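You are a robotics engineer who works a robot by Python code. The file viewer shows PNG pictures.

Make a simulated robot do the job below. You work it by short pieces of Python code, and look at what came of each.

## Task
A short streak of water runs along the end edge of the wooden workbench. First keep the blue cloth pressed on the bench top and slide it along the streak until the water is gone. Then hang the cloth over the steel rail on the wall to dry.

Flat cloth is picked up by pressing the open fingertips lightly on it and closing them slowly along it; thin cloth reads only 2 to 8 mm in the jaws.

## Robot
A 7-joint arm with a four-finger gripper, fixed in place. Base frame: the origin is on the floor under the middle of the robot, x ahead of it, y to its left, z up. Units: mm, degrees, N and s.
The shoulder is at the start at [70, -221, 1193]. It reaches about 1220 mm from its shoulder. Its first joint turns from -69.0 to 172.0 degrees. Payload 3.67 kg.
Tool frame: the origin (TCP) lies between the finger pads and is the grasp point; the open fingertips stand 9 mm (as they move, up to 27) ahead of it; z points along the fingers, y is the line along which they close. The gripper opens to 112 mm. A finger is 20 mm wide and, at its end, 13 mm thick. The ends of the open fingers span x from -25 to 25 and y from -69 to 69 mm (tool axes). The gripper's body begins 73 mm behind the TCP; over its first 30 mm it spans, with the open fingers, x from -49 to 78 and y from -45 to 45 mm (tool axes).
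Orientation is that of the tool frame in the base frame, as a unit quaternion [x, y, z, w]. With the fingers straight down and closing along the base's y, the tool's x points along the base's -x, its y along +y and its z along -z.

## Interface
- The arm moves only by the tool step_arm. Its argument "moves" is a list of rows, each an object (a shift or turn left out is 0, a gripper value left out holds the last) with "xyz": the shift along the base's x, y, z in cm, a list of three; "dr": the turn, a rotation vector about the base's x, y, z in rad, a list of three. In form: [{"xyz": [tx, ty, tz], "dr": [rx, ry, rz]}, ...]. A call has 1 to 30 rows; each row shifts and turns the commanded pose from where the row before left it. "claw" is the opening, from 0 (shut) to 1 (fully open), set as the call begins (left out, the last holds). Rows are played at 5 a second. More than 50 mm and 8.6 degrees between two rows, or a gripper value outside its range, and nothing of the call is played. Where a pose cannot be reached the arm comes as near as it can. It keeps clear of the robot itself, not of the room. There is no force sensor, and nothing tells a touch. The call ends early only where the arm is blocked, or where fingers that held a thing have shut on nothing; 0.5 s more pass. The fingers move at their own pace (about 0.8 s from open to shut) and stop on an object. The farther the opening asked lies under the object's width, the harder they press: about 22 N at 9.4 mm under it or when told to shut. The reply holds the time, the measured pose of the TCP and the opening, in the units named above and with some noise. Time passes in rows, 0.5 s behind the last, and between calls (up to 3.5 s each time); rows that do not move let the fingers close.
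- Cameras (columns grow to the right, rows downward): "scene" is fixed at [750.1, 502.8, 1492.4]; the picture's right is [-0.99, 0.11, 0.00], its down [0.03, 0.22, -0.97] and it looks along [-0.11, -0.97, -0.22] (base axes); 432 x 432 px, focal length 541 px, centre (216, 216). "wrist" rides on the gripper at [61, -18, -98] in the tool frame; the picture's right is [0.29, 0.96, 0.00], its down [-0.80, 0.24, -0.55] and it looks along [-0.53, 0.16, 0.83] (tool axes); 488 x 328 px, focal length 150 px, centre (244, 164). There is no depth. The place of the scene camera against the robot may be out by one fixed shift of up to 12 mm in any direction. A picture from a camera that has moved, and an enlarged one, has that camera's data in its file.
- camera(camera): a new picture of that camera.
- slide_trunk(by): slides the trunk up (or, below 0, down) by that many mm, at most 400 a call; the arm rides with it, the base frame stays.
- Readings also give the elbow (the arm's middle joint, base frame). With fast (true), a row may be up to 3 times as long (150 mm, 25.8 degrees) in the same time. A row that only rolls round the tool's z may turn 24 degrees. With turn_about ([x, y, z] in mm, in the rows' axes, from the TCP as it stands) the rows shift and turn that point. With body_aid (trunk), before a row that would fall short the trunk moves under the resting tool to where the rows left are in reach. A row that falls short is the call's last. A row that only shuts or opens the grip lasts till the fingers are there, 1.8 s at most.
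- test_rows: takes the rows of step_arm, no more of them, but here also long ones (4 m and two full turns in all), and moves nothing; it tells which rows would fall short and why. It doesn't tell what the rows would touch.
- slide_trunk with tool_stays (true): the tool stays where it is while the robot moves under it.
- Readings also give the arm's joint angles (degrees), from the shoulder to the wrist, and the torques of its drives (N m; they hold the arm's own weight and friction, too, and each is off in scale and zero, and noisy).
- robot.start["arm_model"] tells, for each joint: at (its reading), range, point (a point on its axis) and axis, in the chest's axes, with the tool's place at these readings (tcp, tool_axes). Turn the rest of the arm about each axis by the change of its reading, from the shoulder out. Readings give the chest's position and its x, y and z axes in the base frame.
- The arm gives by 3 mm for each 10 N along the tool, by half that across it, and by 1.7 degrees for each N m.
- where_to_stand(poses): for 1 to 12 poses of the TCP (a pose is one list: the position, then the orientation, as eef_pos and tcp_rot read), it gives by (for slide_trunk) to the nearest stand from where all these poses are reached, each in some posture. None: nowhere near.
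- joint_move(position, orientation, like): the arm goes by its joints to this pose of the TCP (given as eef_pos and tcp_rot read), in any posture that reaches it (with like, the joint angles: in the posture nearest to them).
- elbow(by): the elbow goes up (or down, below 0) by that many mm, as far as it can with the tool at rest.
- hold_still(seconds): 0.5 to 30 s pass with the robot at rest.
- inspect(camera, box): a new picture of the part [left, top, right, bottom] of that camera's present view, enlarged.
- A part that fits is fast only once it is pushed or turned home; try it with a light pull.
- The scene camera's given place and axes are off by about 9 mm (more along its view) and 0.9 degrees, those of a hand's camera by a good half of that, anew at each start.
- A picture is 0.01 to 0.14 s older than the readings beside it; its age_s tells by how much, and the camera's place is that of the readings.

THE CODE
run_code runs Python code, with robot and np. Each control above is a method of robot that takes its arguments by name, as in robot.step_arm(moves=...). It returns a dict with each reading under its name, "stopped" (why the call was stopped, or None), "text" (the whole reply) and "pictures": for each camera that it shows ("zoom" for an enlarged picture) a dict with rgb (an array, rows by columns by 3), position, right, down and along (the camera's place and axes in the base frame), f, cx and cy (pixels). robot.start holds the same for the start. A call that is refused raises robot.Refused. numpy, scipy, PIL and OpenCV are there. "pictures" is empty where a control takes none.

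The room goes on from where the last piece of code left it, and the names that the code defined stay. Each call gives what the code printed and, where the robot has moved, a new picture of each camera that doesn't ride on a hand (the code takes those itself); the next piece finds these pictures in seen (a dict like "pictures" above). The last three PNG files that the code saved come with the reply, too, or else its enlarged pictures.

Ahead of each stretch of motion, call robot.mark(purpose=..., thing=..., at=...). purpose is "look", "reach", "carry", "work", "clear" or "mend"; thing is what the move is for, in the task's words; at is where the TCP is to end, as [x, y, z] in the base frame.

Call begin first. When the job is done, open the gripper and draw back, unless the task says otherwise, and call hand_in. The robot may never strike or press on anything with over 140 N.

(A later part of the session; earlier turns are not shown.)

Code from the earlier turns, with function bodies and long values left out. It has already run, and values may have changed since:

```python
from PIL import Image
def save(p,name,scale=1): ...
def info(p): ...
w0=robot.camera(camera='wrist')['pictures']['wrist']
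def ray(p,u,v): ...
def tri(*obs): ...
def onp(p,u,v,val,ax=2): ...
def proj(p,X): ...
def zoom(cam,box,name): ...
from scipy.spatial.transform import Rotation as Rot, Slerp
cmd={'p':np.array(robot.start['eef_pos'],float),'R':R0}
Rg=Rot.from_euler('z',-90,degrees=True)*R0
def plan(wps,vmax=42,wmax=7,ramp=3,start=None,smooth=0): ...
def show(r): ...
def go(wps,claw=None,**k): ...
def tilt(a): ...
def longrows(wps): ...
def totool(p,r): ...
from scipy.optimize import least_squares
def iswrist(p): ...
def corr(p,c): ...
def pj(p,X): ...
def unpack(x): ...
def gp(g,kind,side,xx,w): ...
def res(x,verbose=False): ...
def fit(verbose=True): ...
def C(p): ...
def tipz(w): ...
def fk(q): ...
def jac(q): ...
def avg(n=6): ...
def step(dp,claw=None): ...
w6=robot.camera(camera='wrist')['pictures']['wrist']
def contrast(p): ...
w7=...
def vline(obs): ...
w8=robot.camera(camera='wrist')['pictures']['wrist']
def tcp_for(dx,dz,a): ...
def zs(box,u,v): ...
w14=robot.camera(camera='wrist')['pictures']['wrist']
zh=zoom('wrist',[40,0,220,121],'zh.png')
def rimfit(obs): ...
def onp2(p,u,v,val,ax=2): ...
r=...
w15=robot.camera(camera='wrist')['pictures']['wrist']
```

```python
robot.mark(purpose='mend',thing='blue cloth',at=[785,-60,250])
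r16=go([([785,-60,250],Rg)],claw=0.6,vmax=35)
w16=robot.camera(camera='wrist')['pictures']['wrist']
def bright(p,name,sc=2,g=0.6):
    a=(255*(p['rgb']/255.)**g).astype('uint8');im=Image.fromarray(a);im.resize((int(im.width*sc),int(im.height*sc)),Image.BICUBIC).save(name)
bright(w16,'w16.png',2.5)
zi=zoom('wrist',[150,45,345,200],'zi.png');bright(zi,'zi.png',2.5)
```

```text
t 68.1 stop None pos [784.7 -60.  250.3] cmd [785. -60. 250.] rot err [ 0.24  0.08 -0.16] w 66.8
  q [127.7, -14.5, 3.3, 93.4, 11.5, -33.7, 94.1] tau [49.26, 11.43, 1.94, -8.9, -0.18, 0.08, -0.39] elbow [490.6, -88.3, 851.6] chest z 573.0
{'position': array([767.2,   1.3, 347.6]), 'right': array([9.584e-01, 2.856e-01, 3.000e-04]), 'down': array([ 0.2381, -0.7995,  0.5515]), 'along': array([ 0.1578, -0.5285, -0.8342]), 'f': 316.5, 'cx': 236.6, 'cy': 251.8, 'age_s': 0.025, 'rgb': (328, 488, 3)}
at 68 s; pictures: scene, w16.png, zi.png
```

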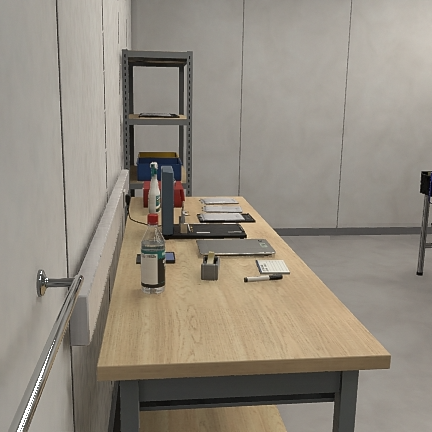

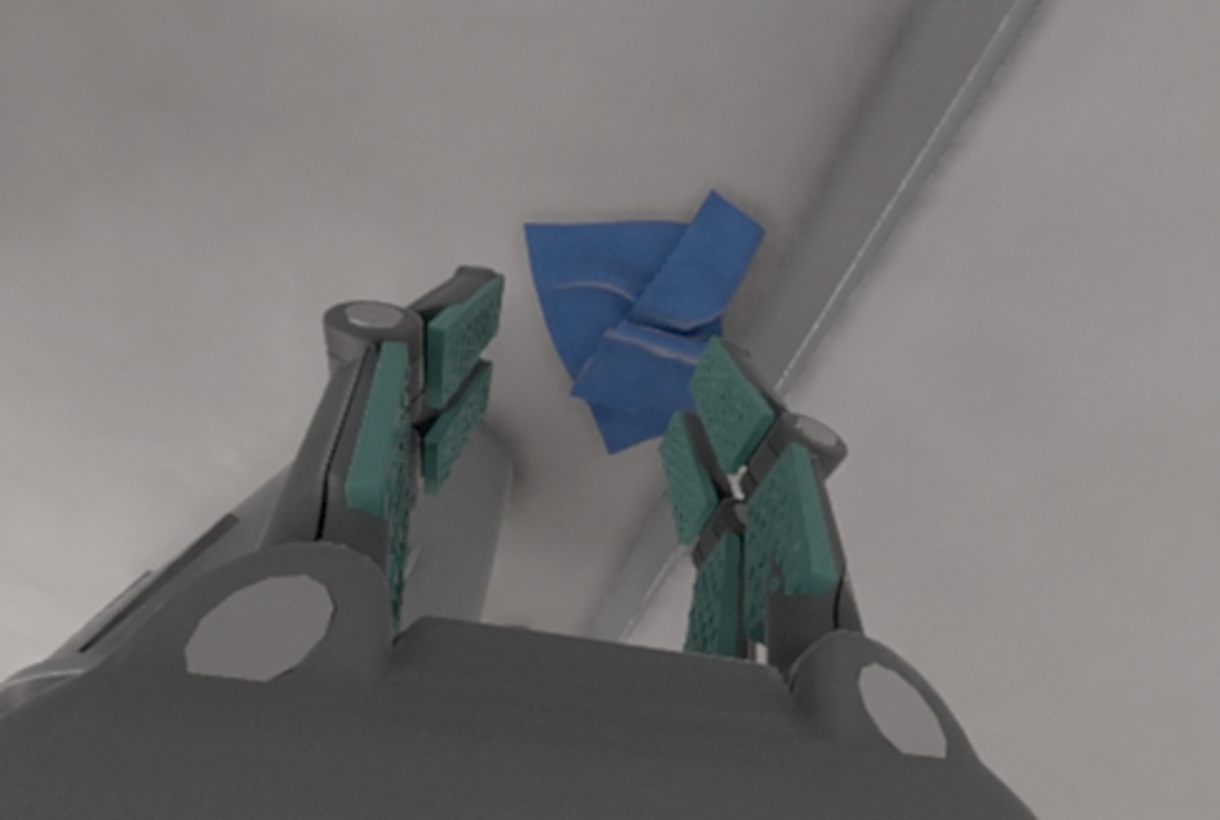

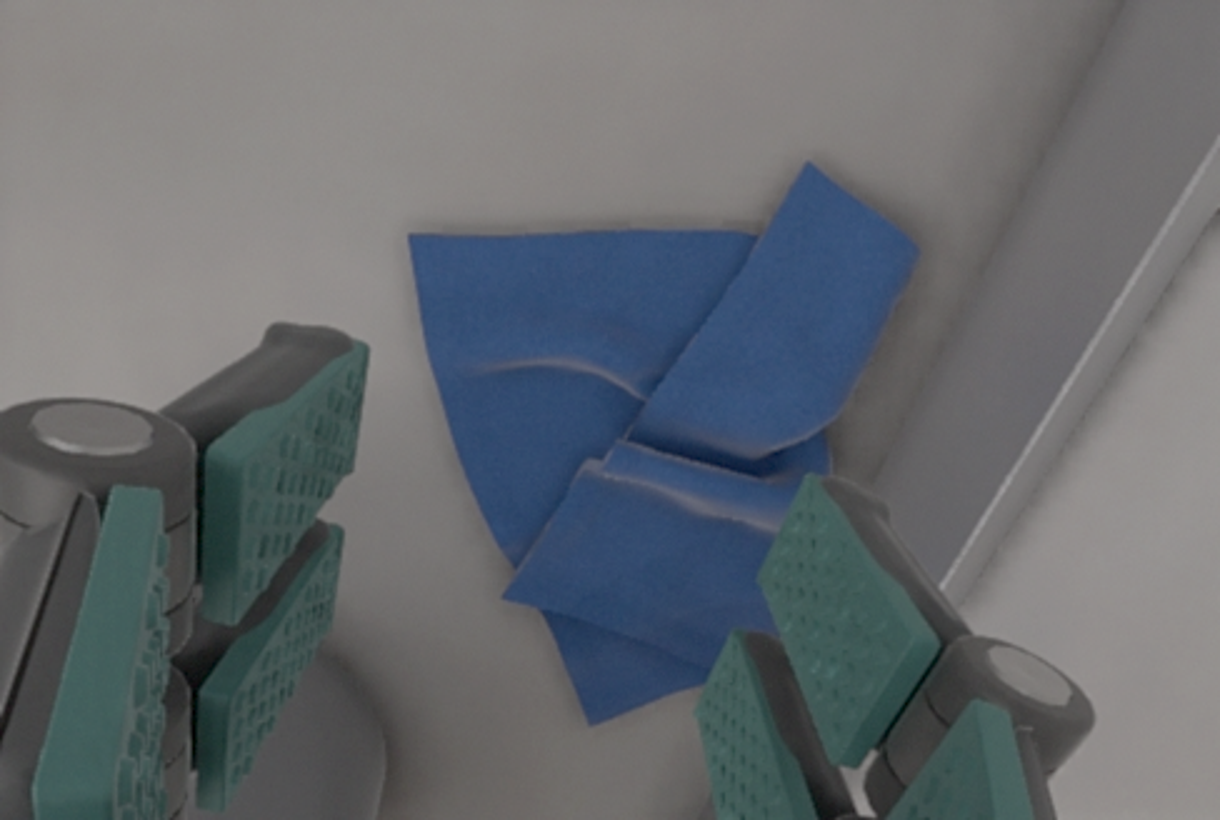

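```python
print('B',tri((C(zi),590/2.5,725/2.5),(C(w15),429/2.5,212/2.5),(C(zh),615/2,320/2)))
print('C',tri((C(zi),503/2.5,599/2.5),(C(w15),374/2.5,139/2.5),(C(zh),540/2,218/2)))
A=onp(C(zi),409/2.5,234/2.5,4);e1=onp(C(zi),590/2.5,232/2.5,4)-A;e2=onp(C(zi),437/2.5,385/2.5,4)-A
print(A,e1,e2)
dg=e1/np.linalg.norm(e1)+e2/np.linalg.norm(e2);dg/=np.linalg.norm(dg);yaw=np.degrees(np.arctan2(dg[1],dg[0]));print(dg,yaw)
print('wrinkle',onp(C(zi),550/2.5,360/2.5,8),'flap edge',onp(C(zi),690/2.5,335/2.5,8),onp(C(zi),625/2.5,438/2.5,8))
Rf=Rot.from_euler('z',yaw,degrees=True)*Rg
Pf=A+dg*49;Pf[2]=28
print(Pf,robot.test_rows(moves=plan([([Pf[0],Pf[1],75],Rf),(Pf,Rf)],vmax=25))['text'])
```

```text
B (array([ 857. , -273.7,    3. ]), [2.5, 0.6, 2.9])
C (array([ 791. , -199.7,   17. ]), [1.9, 1.2, 2.5])
[718.3 -58.2   4. ] [66.3 20.4  0. ] [ 20.7 -53.9   0. ]
[ 0.89922109 -0.4374945   0.        ] -25.944129138497324
wrinkle [782.1 -87.5   8. ] flap edge [833.9 -61.8   8. ] [ 821.9 -110.3    8. ]
[762.36183331 -79.63723035  28.        ] every row is in reach
at 68 s; pictures: scene
```

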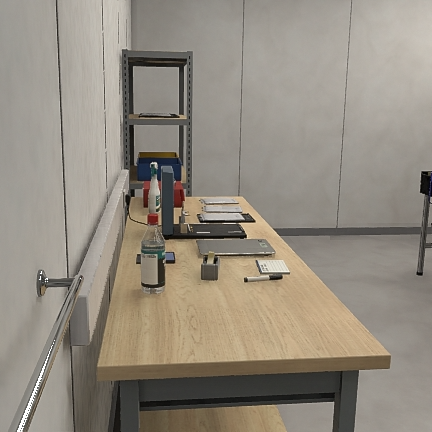

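```python
robot.mark(purpose='mend',thing='blue cloth',at=[762,-80,28])
r17=go([([Pf[0],Pf[1],62],Rf)],claw=0.48,vmax=30,ramp=2)
w17=robot.camera(camera='wrist')['pictures']['wrist'];bright(w17,'w17.png',2.5)
import cv2
im=np.array(Image.open('w17.png'))
for sy in(-1,1):
    for x0,x1 in((-25,-5),(5,25)):
        pts=[]
        for xx,yy in((x0,27),(x1,27),(x1,40),(x0,40)):
            X=np.array(r17['eef_pos'])+Rf.apply([xx,sy*yy,0]);X[2]=4;pts.append(pj(C(w17),X)*2.5)
        cv2.polylines(im,[np.int32(pts)],True,(255,0,0),1)
Image.fromarray(im).save('w17.png')
```

```text
t 70.4 stop None pos [760.  -78.7  61.3] cmd [762.4 -79.6  62. ] rot err [ 0.1   0.06 -0.05] w 53.7
  q [110.7, -16.8, -2.3, 89.4, 21.8, -22.1, 110.7] tau [52.62, 8.98, 3.09, -6.32, -0.46, 0.04, 0.01] elbow [547.5, -73.5, 713.5] chest z 573.5
at 70 s; pictures: scene, w17.png
```

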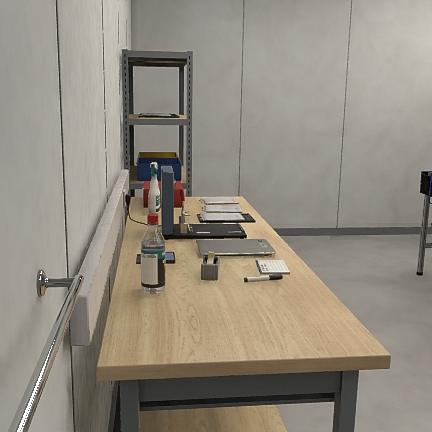

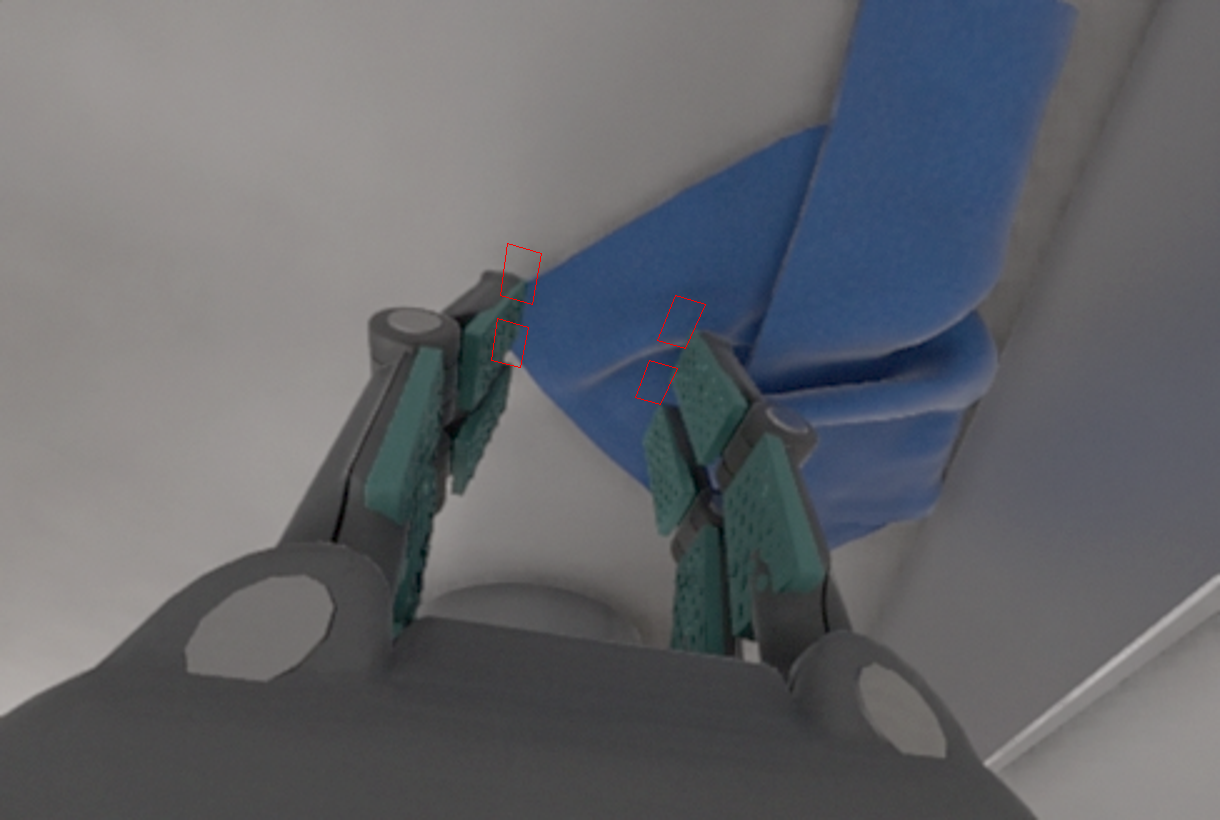

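```python
Pf2=Pf+dg*6;Pf2[2]=27.5
robot.mark(purpose='mend',thing='blue cloth',at=[float(v) for v in Pf2.round()])
r18=go([(Pf2,Rf)],vmax=12,ramp=2)
w18=robot.camera(camera='wrist')['pictures']['wrist'];bright(w18,'w18.png',2.5)
if not r18['stopped']:
    for c in (0.36,0.24,0.13,0.0): r19=step([0,0,0],c)
    w19=robot.camera(camera='wrist')['pictures']['wrist'];bright(w19,'w19.png',2.5)
```

```text
t 71.7 stop None pos [766.9 -82.6  29.7] cmd [767.8 -82.3  27.5] rot err [ 0.22 -0.13 -0.05] w 53.9
  q [107.1, -16.5, -3.2, 86.3, 21.9, -21.6, 110.5] tau [48.52, 6.17, 1.29, -5.44, -0.35, 0.35, -0.24] elbow [556.6, -76.9, 687.1] chest z 573.4
t 72.5 stop None pos [768.1 -81.8  30. ] cmd [767.8 -82.3  27.5] rot err [ 0.02 -0.26 -0.05] w 41.7
  q [107.1, -16.5, -3.2, 86.3, 21.9, -21.5, 110.4] tau [45.98, 6.55, 2.57, -4.56, -0.28, 0.06, -0.43] elbow [558.1, -75.9, 684.4] chest z 573.2
t 73.3 stop None pos [768.4 -82.   30.3] cmd [767.8 -82.3  27.5] rot err [ 0.09 -0.35 -0.05] w 28.6
  q [107.2, -16.4, -3.2, 86.4, 22.0, -21.3, 110.4] tau [47.03, 6.07, 2.3, -5.39, -0.31, -0.11, -0.4] elbow [558.1, -75.9, 684.4] chest z 573.3
t 74.1 stop None pos [768.5 -82.3  29.9] cmd [767.8 -82.3  27.5] rot err [ 0.12 -0.19 -0.2 ] w 15.0
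  q [107.1, -16.4, -3.2, 86.3, 22.0, -21.4, 110.4] tau [48.38, 5.14, 2.72, -4.26, -0.4, 0.1, -0.24] elbow [561.1, -75.6, 684.1] chest z 573.2
t 79.3 stop None pos [768.4 -82.1  29.5] cmd [767.8 -82.3  27.5] rot err [ 0.12 -0.19 -0.2 ] w 7.1
  q [107.1, -16.5, -3.2, 86.3, 21.9, -21.5, 110.3] tau [48.7, 5.23, 3.47, -6.26, -0.17, 0.03, -0.28] elbow [555.3, -74.1, 687.0] chest z 573.3
at 79 s; pictures: scene, w18.png, w19.png
```

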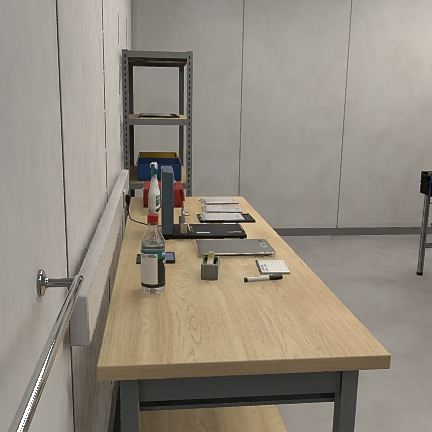

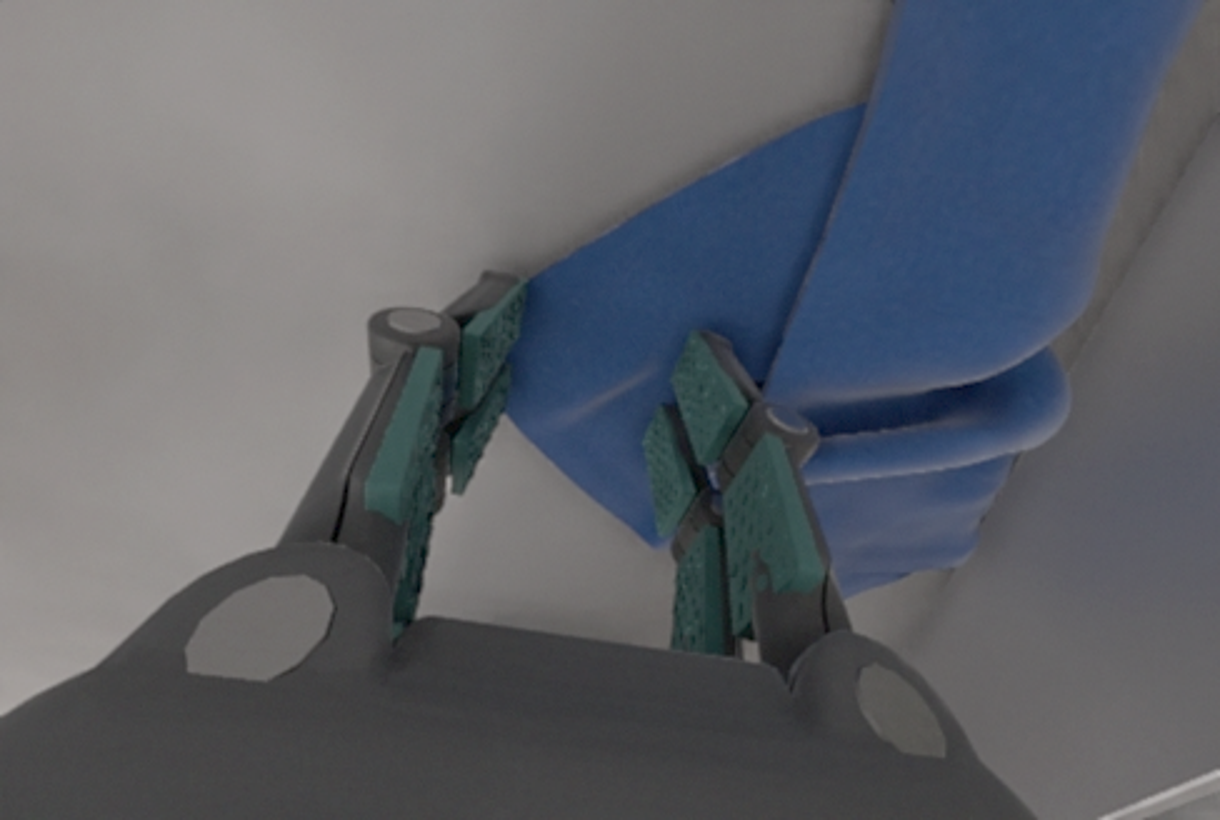

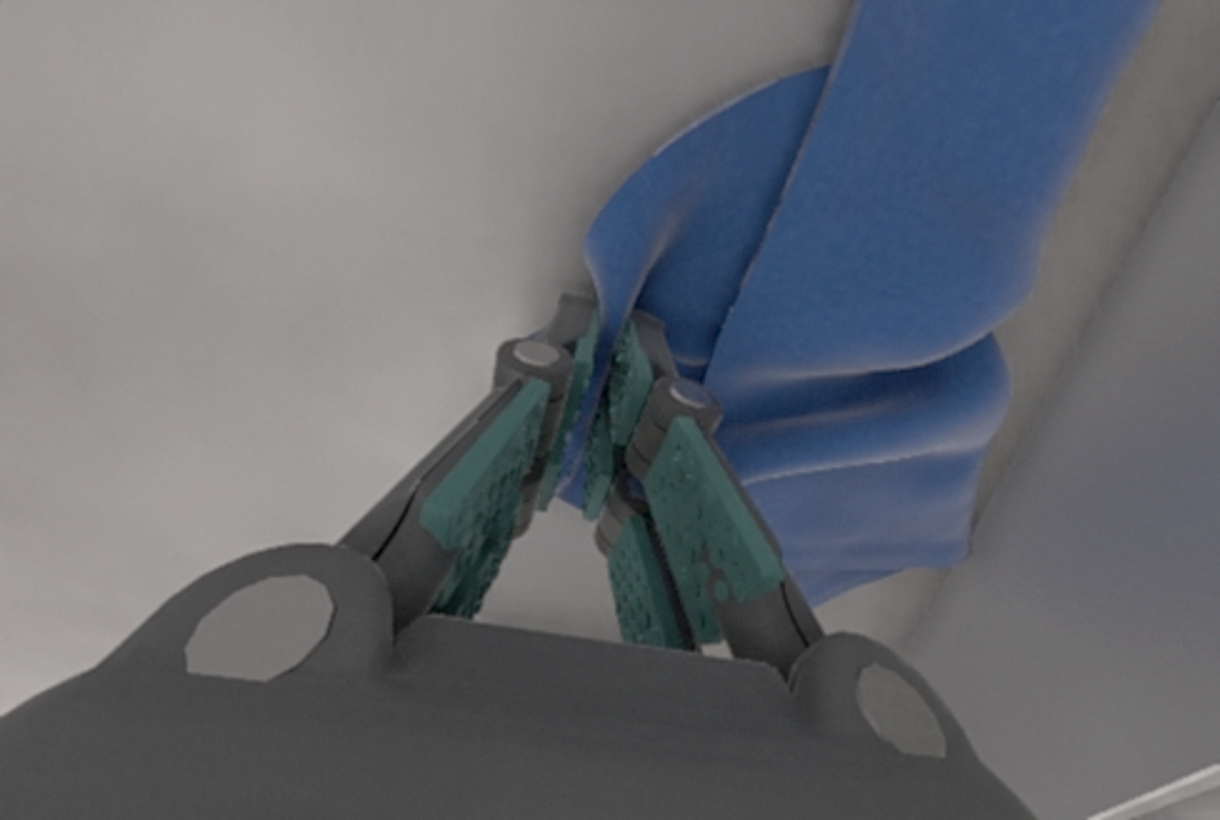

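```python
wps=[([775,-90,340],Rg),([765,-200,760],tilt(15))]
rows=plan(wps,vmax=30,ramp=4,smooth=60);t=robot.test_rows(moves=rows)['text'];print(len(rows),t)
if 'every row' in t:
    robot.mark(purpose='mend',thing='blue cloth',at=[765,-200,760])
    r20=go(wps,vmax=30,ramp=4,smooth=60)
    w20=robot.camera(camera='wrist')['pictures']['wrist'];bright(w20,'w20.png',2.5)
```

```text
29 every row is in reach
t 85.6 stop None pos [ 763.3 -200.4  760. ] cmd [ 765. -200.  760.] rot err [-0.22  0.13 -0.19] w 6.4
  q [165.6, -4.0, -1.8, 91.1, 4.7, -59.7, 88.2] tau [32.88, 5.11, 2.83, -15.68, -0.35, 0.67, -0.33] elbow [234.2, -186.3, 1065.9] chest z 573.0
at 86 s; pictures: scene, w20.png
```

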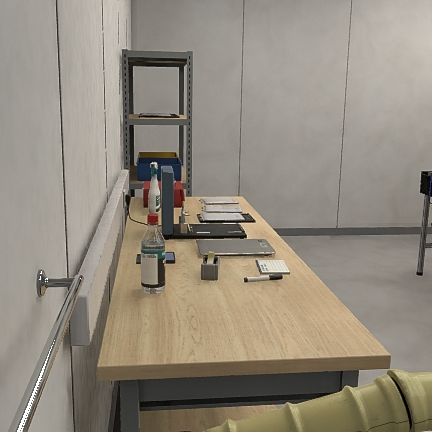

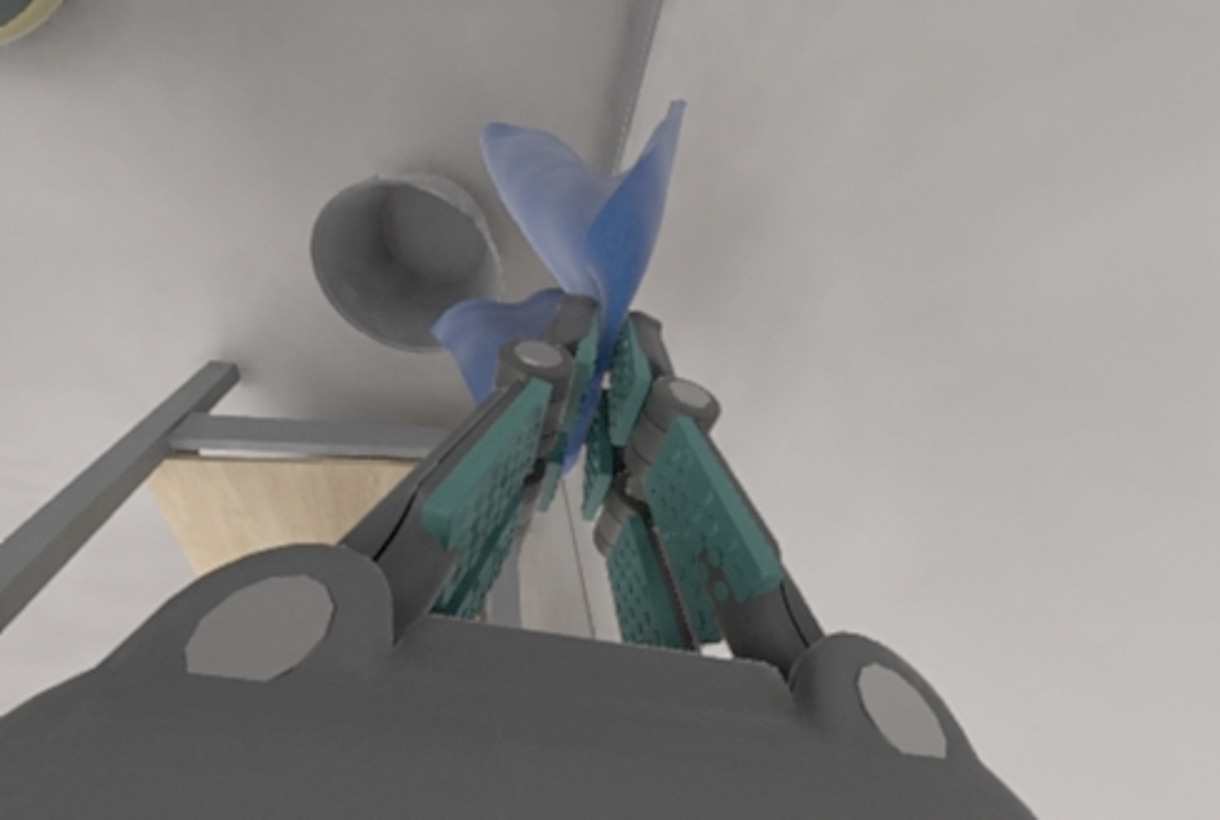

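```python
robot.mark(purpose='mend',thing='blue cloth',at=[765,-200,1520])
r=robot.slide_trunk(by=400);cmd['p']=cmd['p']+[0,0,400];show(r)
if not r['stopped']:
    r21=robot.slide_trunk(by=360);cmd['p']=cmd['p']+[0,0,360];show(r21)
w21=robot.camera(camera='wrist')['pictures']['wrist'];bright(w21,'w21.png',2.5,0.8)
za=zoom('scene',[0,40,300,340],'za.png');bright(za,'za.png',2.5,0.7)
```

```text
t 91.2 stop None pos [ 764.1 -200.7 1159. ] cmd [ 765. -200. 1160.] rot err [-0.38  0.13 -0.21] w 6.4
  q [165.5, -4.1, -1.8, 91.0, 4.8, -59.8, 88.1] tau [33.84, 3.91, 2.78, -13.92, -0.03, 0.41, -0.41] elbow [236.7, -184.1, 1466.1] chest z 972.8
t 96.2 stop None pos [ 764.4 -200.8 1520.2] cmd [ 765. -200. 1520.] rot err [-0.22  0.13 -0.19] w 6.4
  q [165.5, -4.1, -1.9, 91.0, 4.9, -59.7, 88.1] tau [34.85, 4.24, 1.82, -14.25, -0.48, 0.51, -0.26] elbow [232.8, -185.7, 1823.9] chest z 1332.0
{'position': array([ 750.1,  502.8, 1492.4]), 'right': array([-0.9936,  0.1128,  0.    ]), 'down': array([ 0.0252,  0.2221, -0.9747]), 'along': array([-0.1099, -0.9685, -0.2235]), 'f': 779.1, 'cx': 311.0, 'cy': 253.4, 'age_s': 0.04, 'rgb': (432, 432, 3)}
at 97 s; pictures: scene, w21.png, za.png
```

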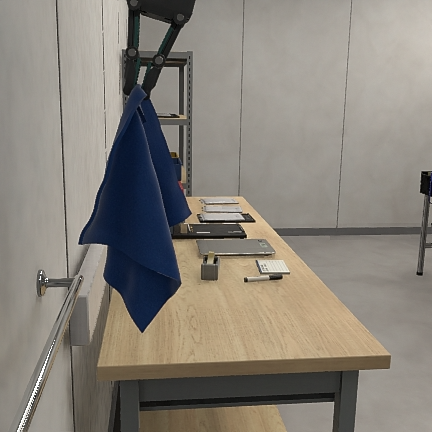

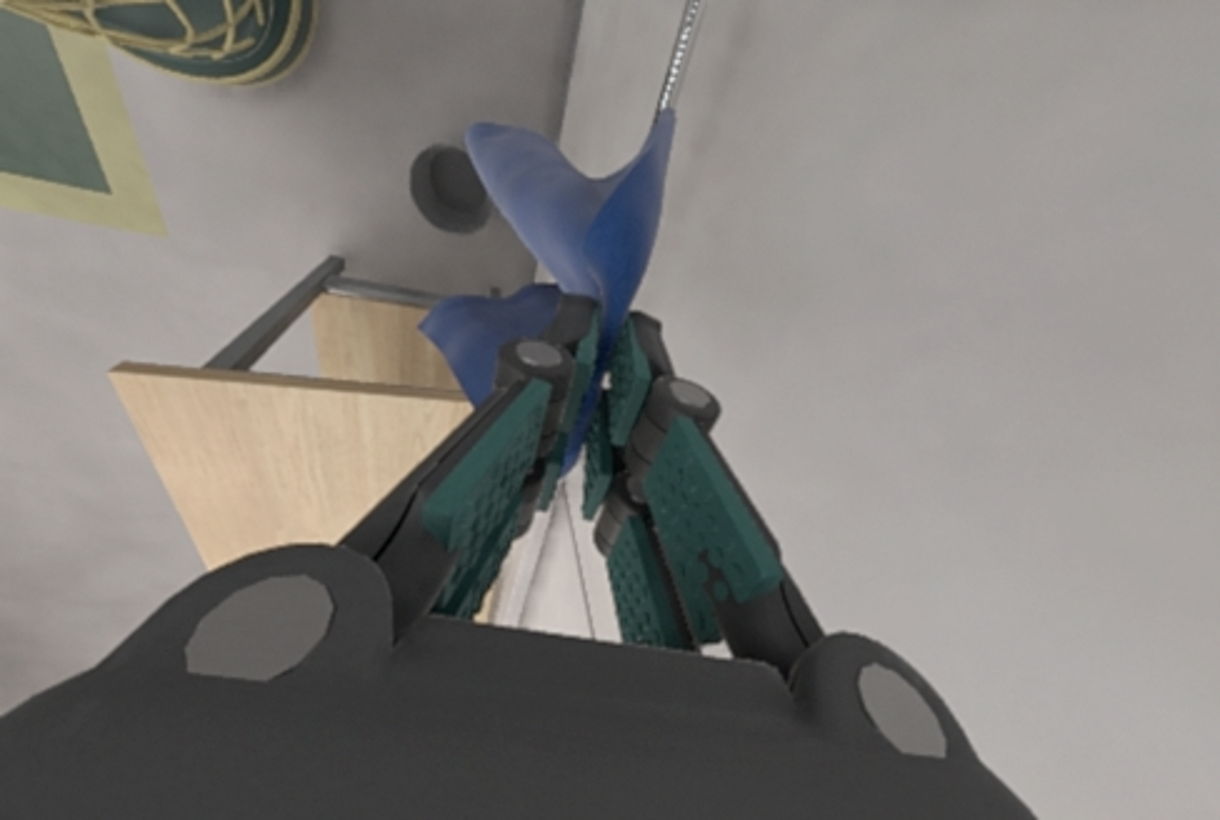

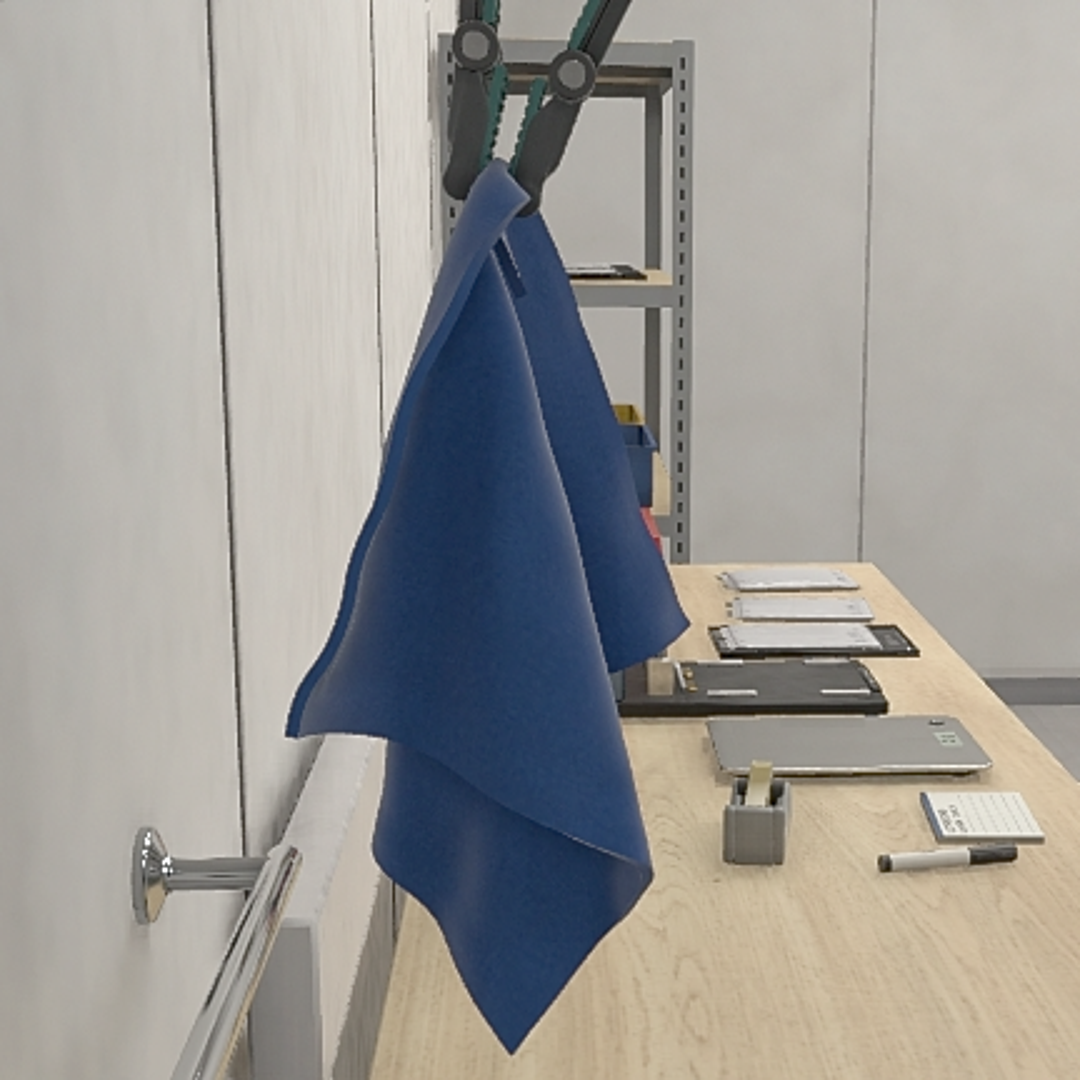

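```python
print('near side corner',tri((C(za),290/2.5,738/2.5),(C(w21),670/2.5,110/2.5)))
print('far side corner',tri((C(za),691/2.5,624/2.5),(C(w21),417/2.5,326/2.5)))
print('lobe',tri((C(za),652/2.5,872/2.5),(C(w21),467/2.5,132/2.5)))
tips=[onp(C(za),511/2.5,1055/2.5,y,1) for y in(-180,-200,-220)];print('tip',tips)
if min(t[2] for t in tips)>1186:
    wps=[([914,-255,1522],tilt(28)),([914,-255,1395],tilt(28))]
    rows=plan(wps,vmax=12,ramp=2,smooth=12);t=robot.test_rows(moves=rows)['text'];print(len(rows),t)
    if 'every row' in t:
        robot.mark(purpose='mend',thing='blue cloth',at=[914,-255,1395])
        r22=go(wps,vmax=12,ramp=2,smooth=12)
        w22=robot.camera(camera='wrist')['pictures']['wrist'];bright(w22,'w22.png',2.5,0.8)
        z22=zoom('scene',[0,150,282,432],'za.png');bright(z22,'za.png',2.5,0.7)
```

```text
near side corner (array([ 831.8, -105.8, 1330.8]), [1.9, 1.9])
far side corner (array([ 694.3, -273.5, 1331.8]), [0.9, 0.9])
lobe (array([ 716.2, -153.2, 1268.2]), [1.1, 1.1])
tip [array([ 767.7, -180. , 1188.9]), array([ 768.1, -200. , 1179.9]), array([ 768.5, -220. , 1170.9])]
at 97 s; pictures: none, as the robot has not moved
```

```python
wps=[([850,-235,1552],tilt(22)),([914,-255,1548],tilt(28)),([914,-255,1400],tilt(28))]
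rows=plan(wps,vmax=12,ramp=2,smooth=14);t=robot.test_rows(moves=rows)['text'];print(len(rows),t)
if 'every row' in t:
    robot.mark(purpose='mend',thing='blue cloth',at=[914,-255,1400])
    r22=go(wps,vmax=12,ramp=2,smooth=14)
    w22=robot.camera(camera='wrist')['pictures']['wrist'];bright(w22,'w22.png',2.5,0.8)
    z22=zoom('scene',[0,150,282,432],'za.png');bright(z22,'za.png',2.5,0.7)
```

```text
29 every row is in reach
t 103.1 stop None pos [ 912.1 -256.7 1400.7] cmd [ 914. -255. 1400.] rot err [ 0.    0.01 -0.  ] w 6.4
  q [150.3, 0.2, -3.5, 85.5, 4.9, -36.7, 83.9] tau [43.29, 1.54, 4.44, -14.29, -0.3, 0.64, -0.15] elbow [362.0, -225.6, 1765.0] chest z 1332.0
{'position': array([ 750.1,  502.8, 1492.4]), 'right': array([-0.9936,  0.1128,  0.    ]), 'down': array([ 0.0252,  0.2221, -0.9747]), 'along': array([-0.1099, -0.9685, -0.2235]), 'f': 828.9, 'cx': 330.9, 'cy': 101.1, 'age_s': 0.026, 'rgb': (432, 432, 3)}
at 104 s; pictures: scene, w22.png, za.png
```

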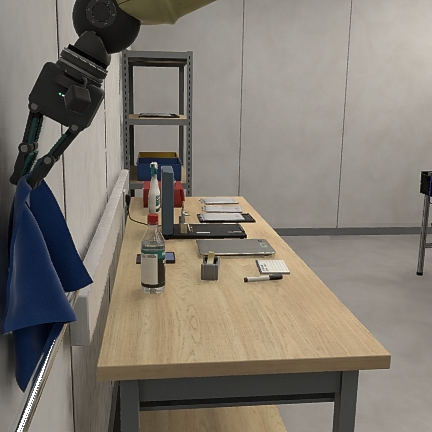

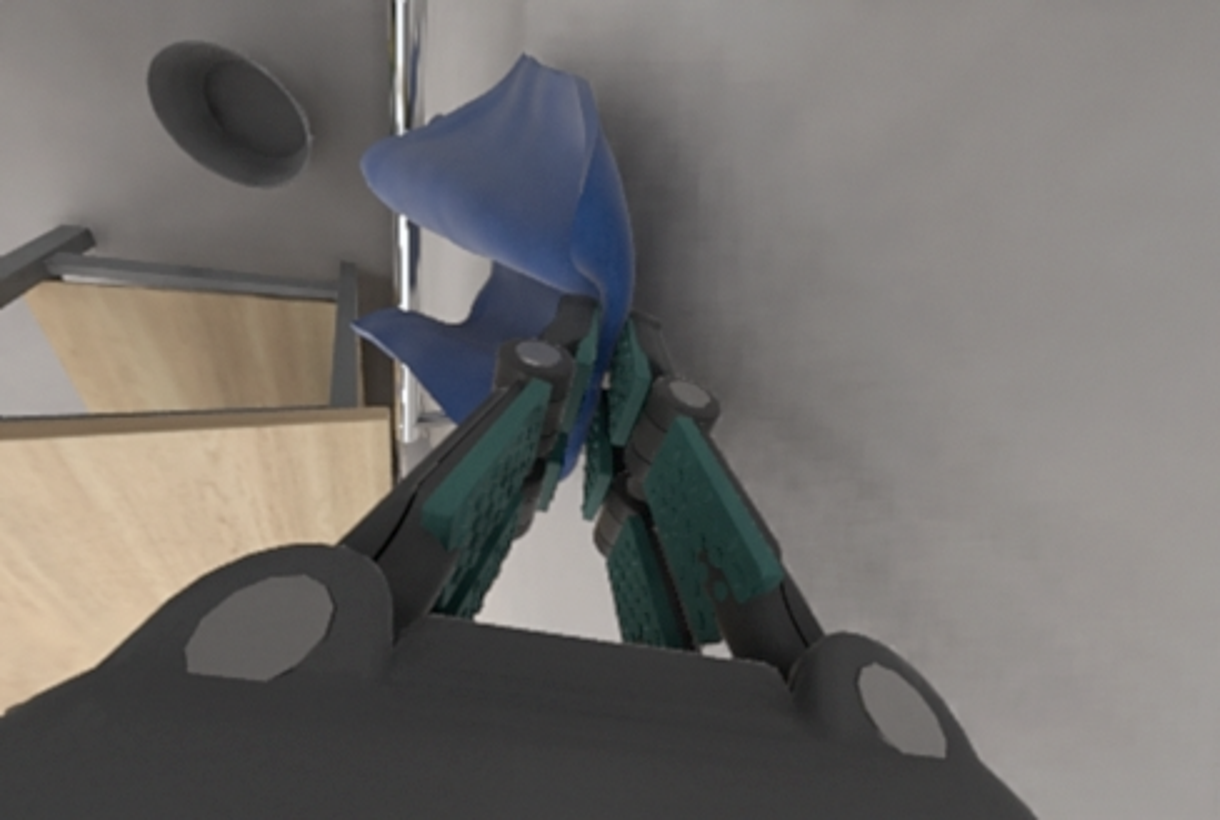

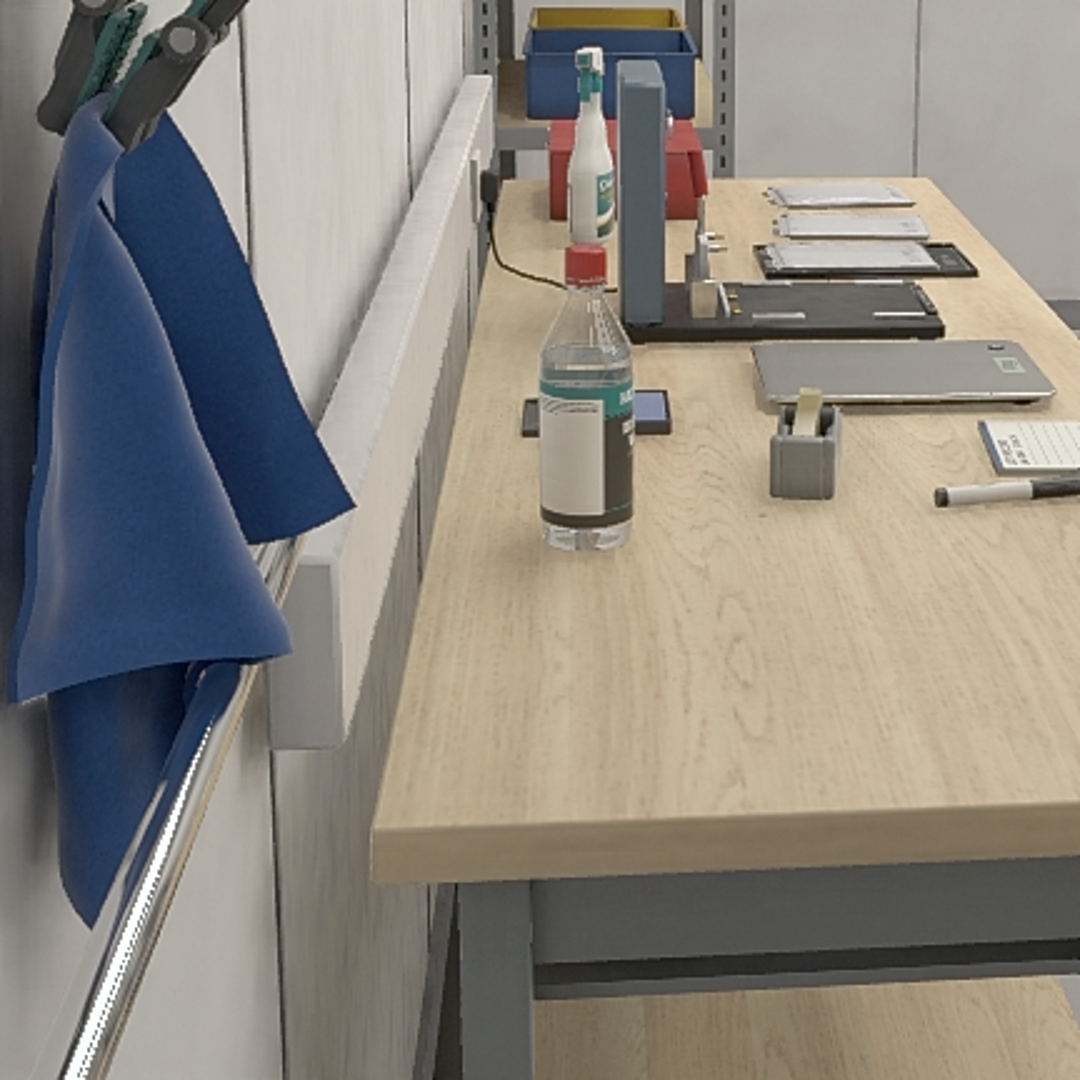

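```python
robot.mark(purpose='mend',thing='blue cloth',at=[912,-255,1300])
r23=go([([912,-255,1300],tilt(28))],vmax=11,ramp=2)
w23=robot.camera(camera='wrist')['pictures']['wrist'];bright(w23,'w23.png',2.5,0.8)
z23=zoom('scene',[0,222,210,432],'za.png');bright(z23,'za.png',2.5,0.7)
```

```text
t 106.4 stop None pos [ 911.3 -255.3 1299.8] cmd [ 912. -255. 1300.] rot err [ 0.    0.01 -0.  ] w 6.4
  q [145.6, 0.5, -3.2, 90.7, 6.0, -26.9, 82.7] tau [47.11, -1.7, 2.41, -12.66, -0.28, 0.89, -0.27] elbow [393.9, -228.3, 1740.4] chest z 1331.8
{'position': array([ 750.1,  502.8, 1492.4]), 'right': array([-0.9936,  0.1128,  0.    ]), 'down': array([ 0.0252,  0.2221, -0.9747]), 'along': array([-0.1099, -0.9685, -0.2235]), 'f': 1113.1, 'cx': 444.3, 'cy': -12.3, 'age_s': 0.036, 'rgb': (432, 432, 3)}
at 107 s; pictures: scene, w23.png, za.png
```

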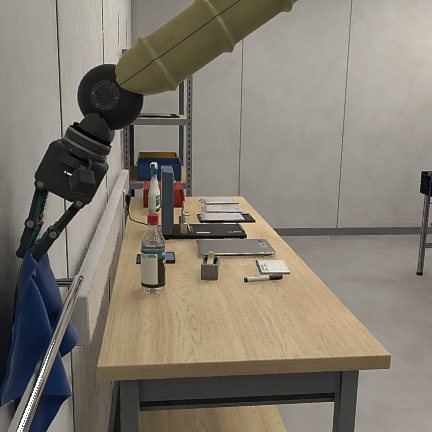

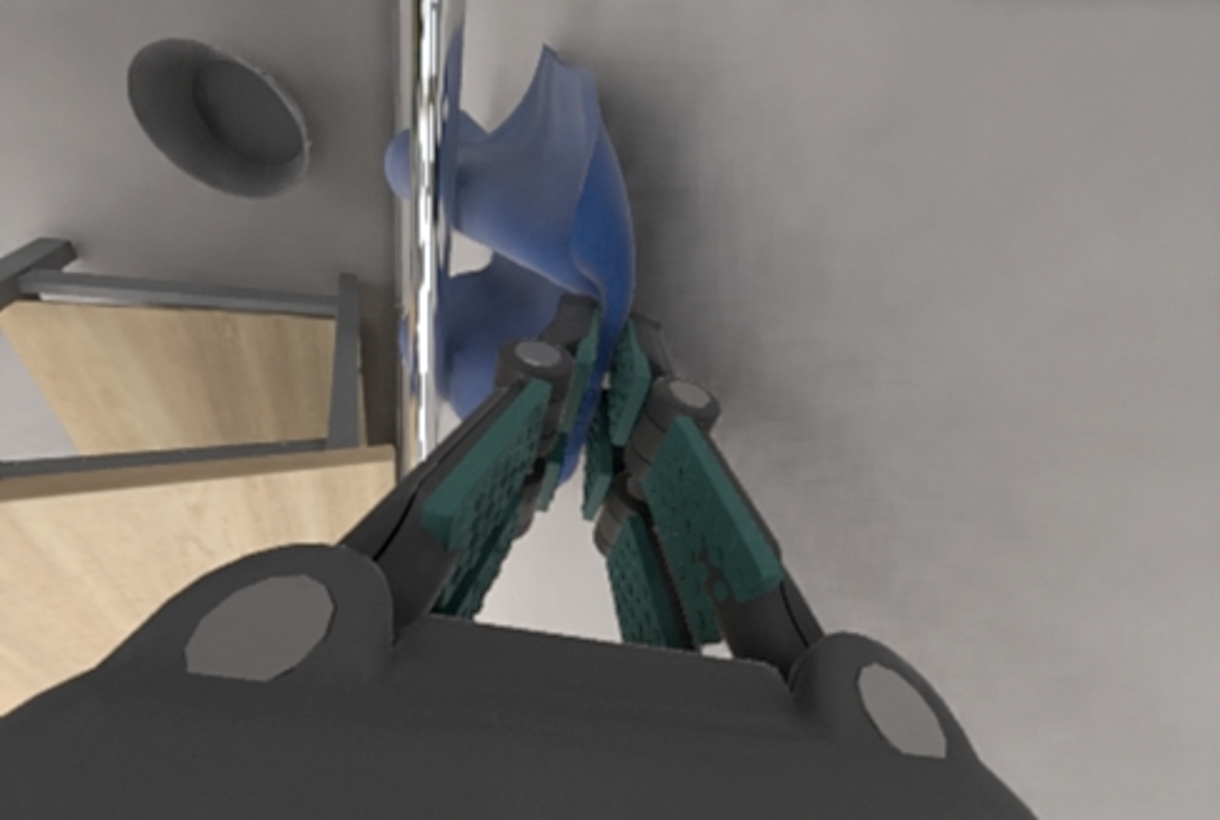

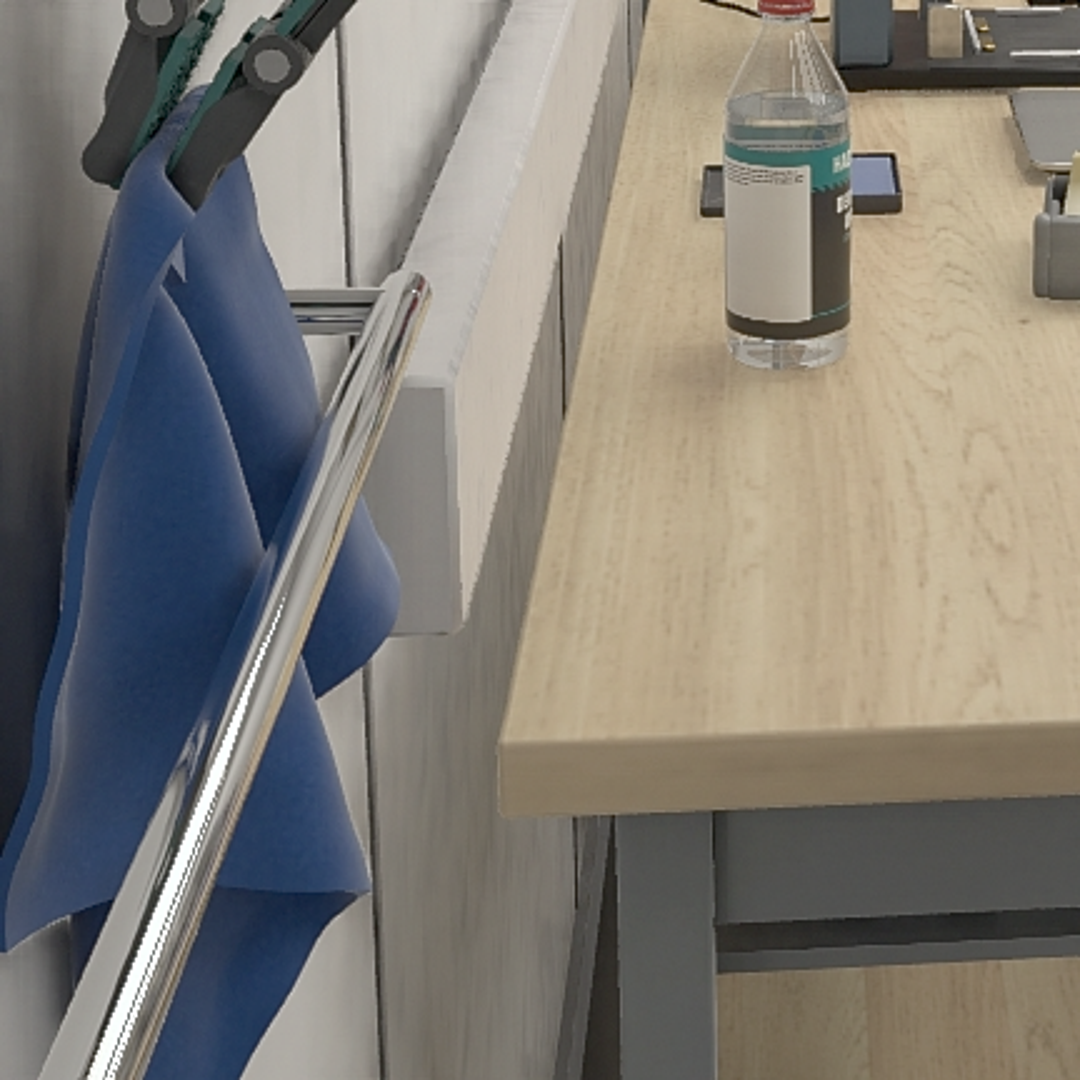

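```python
def tcp_for(dx,dz,a): return np.array([882+dx,-255,1174.5+dz])-tilt(a).apply([0,0,26])
def arc(R,th,a): return (tcp_for(-R*np.sin(np.radians(th)),R*np.cos(np.radians(th)),a),tilt(a))
wps=[arc(106,th,28) for th in (0,20,40,60,80,95)]
t=robot.test_rows(moves=plan(wps,vmax=12,ramp=2,smooth=12))['text'];print(t)
if 'every row' in t:
    robot.mark(purpose='mend',thing='blue cloth',at=[float(v) for v in wps[-1][0].round()])
    r24=go(wps,vmax=12,ramp=2,smooth=12)
    w24=robot.camera(camera='wrist')['pictures']['wrist'];bright(w24,'w24.png',2.5,0.8)
    z24=zoom('scene',[0,262,170,432],'za.png');bright(z24,'za.png',2.5,0.7)
```

```text
every row is in reach
t 112.2 stop None pos [ 764.3 -255.6 1188.6] cmd [ 764.2 -255.  1188.2] rot err [-0.02  0.18  0.08] w 6.4
  q [149.8, 2.5, -2.2, 116.0, 6.2, -6.0, 80.5] tau [38.62, 0.46, 3.39, -8.76, -0.47, 0.74, -0.15] elbow [359.6, -247.1, 1763.9] chest z 1331.9
{'position': array([ 750.1,  502.8, 1492.4]), 'right': array([-0.9936,  0.1128,  0.    ]), 'down': array([ 0.0252,  0.2221, -0.9747]), 'along': array([-0.1099, -0.9685, -0.2235]), 'f': 1374.9, 'cx': 548.9, 'cy': -116.9, 'age_s': 0.029, 'rgb': (432, 432, 3)}
at 112 s; pictures: scene, w24.png, za.png
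```

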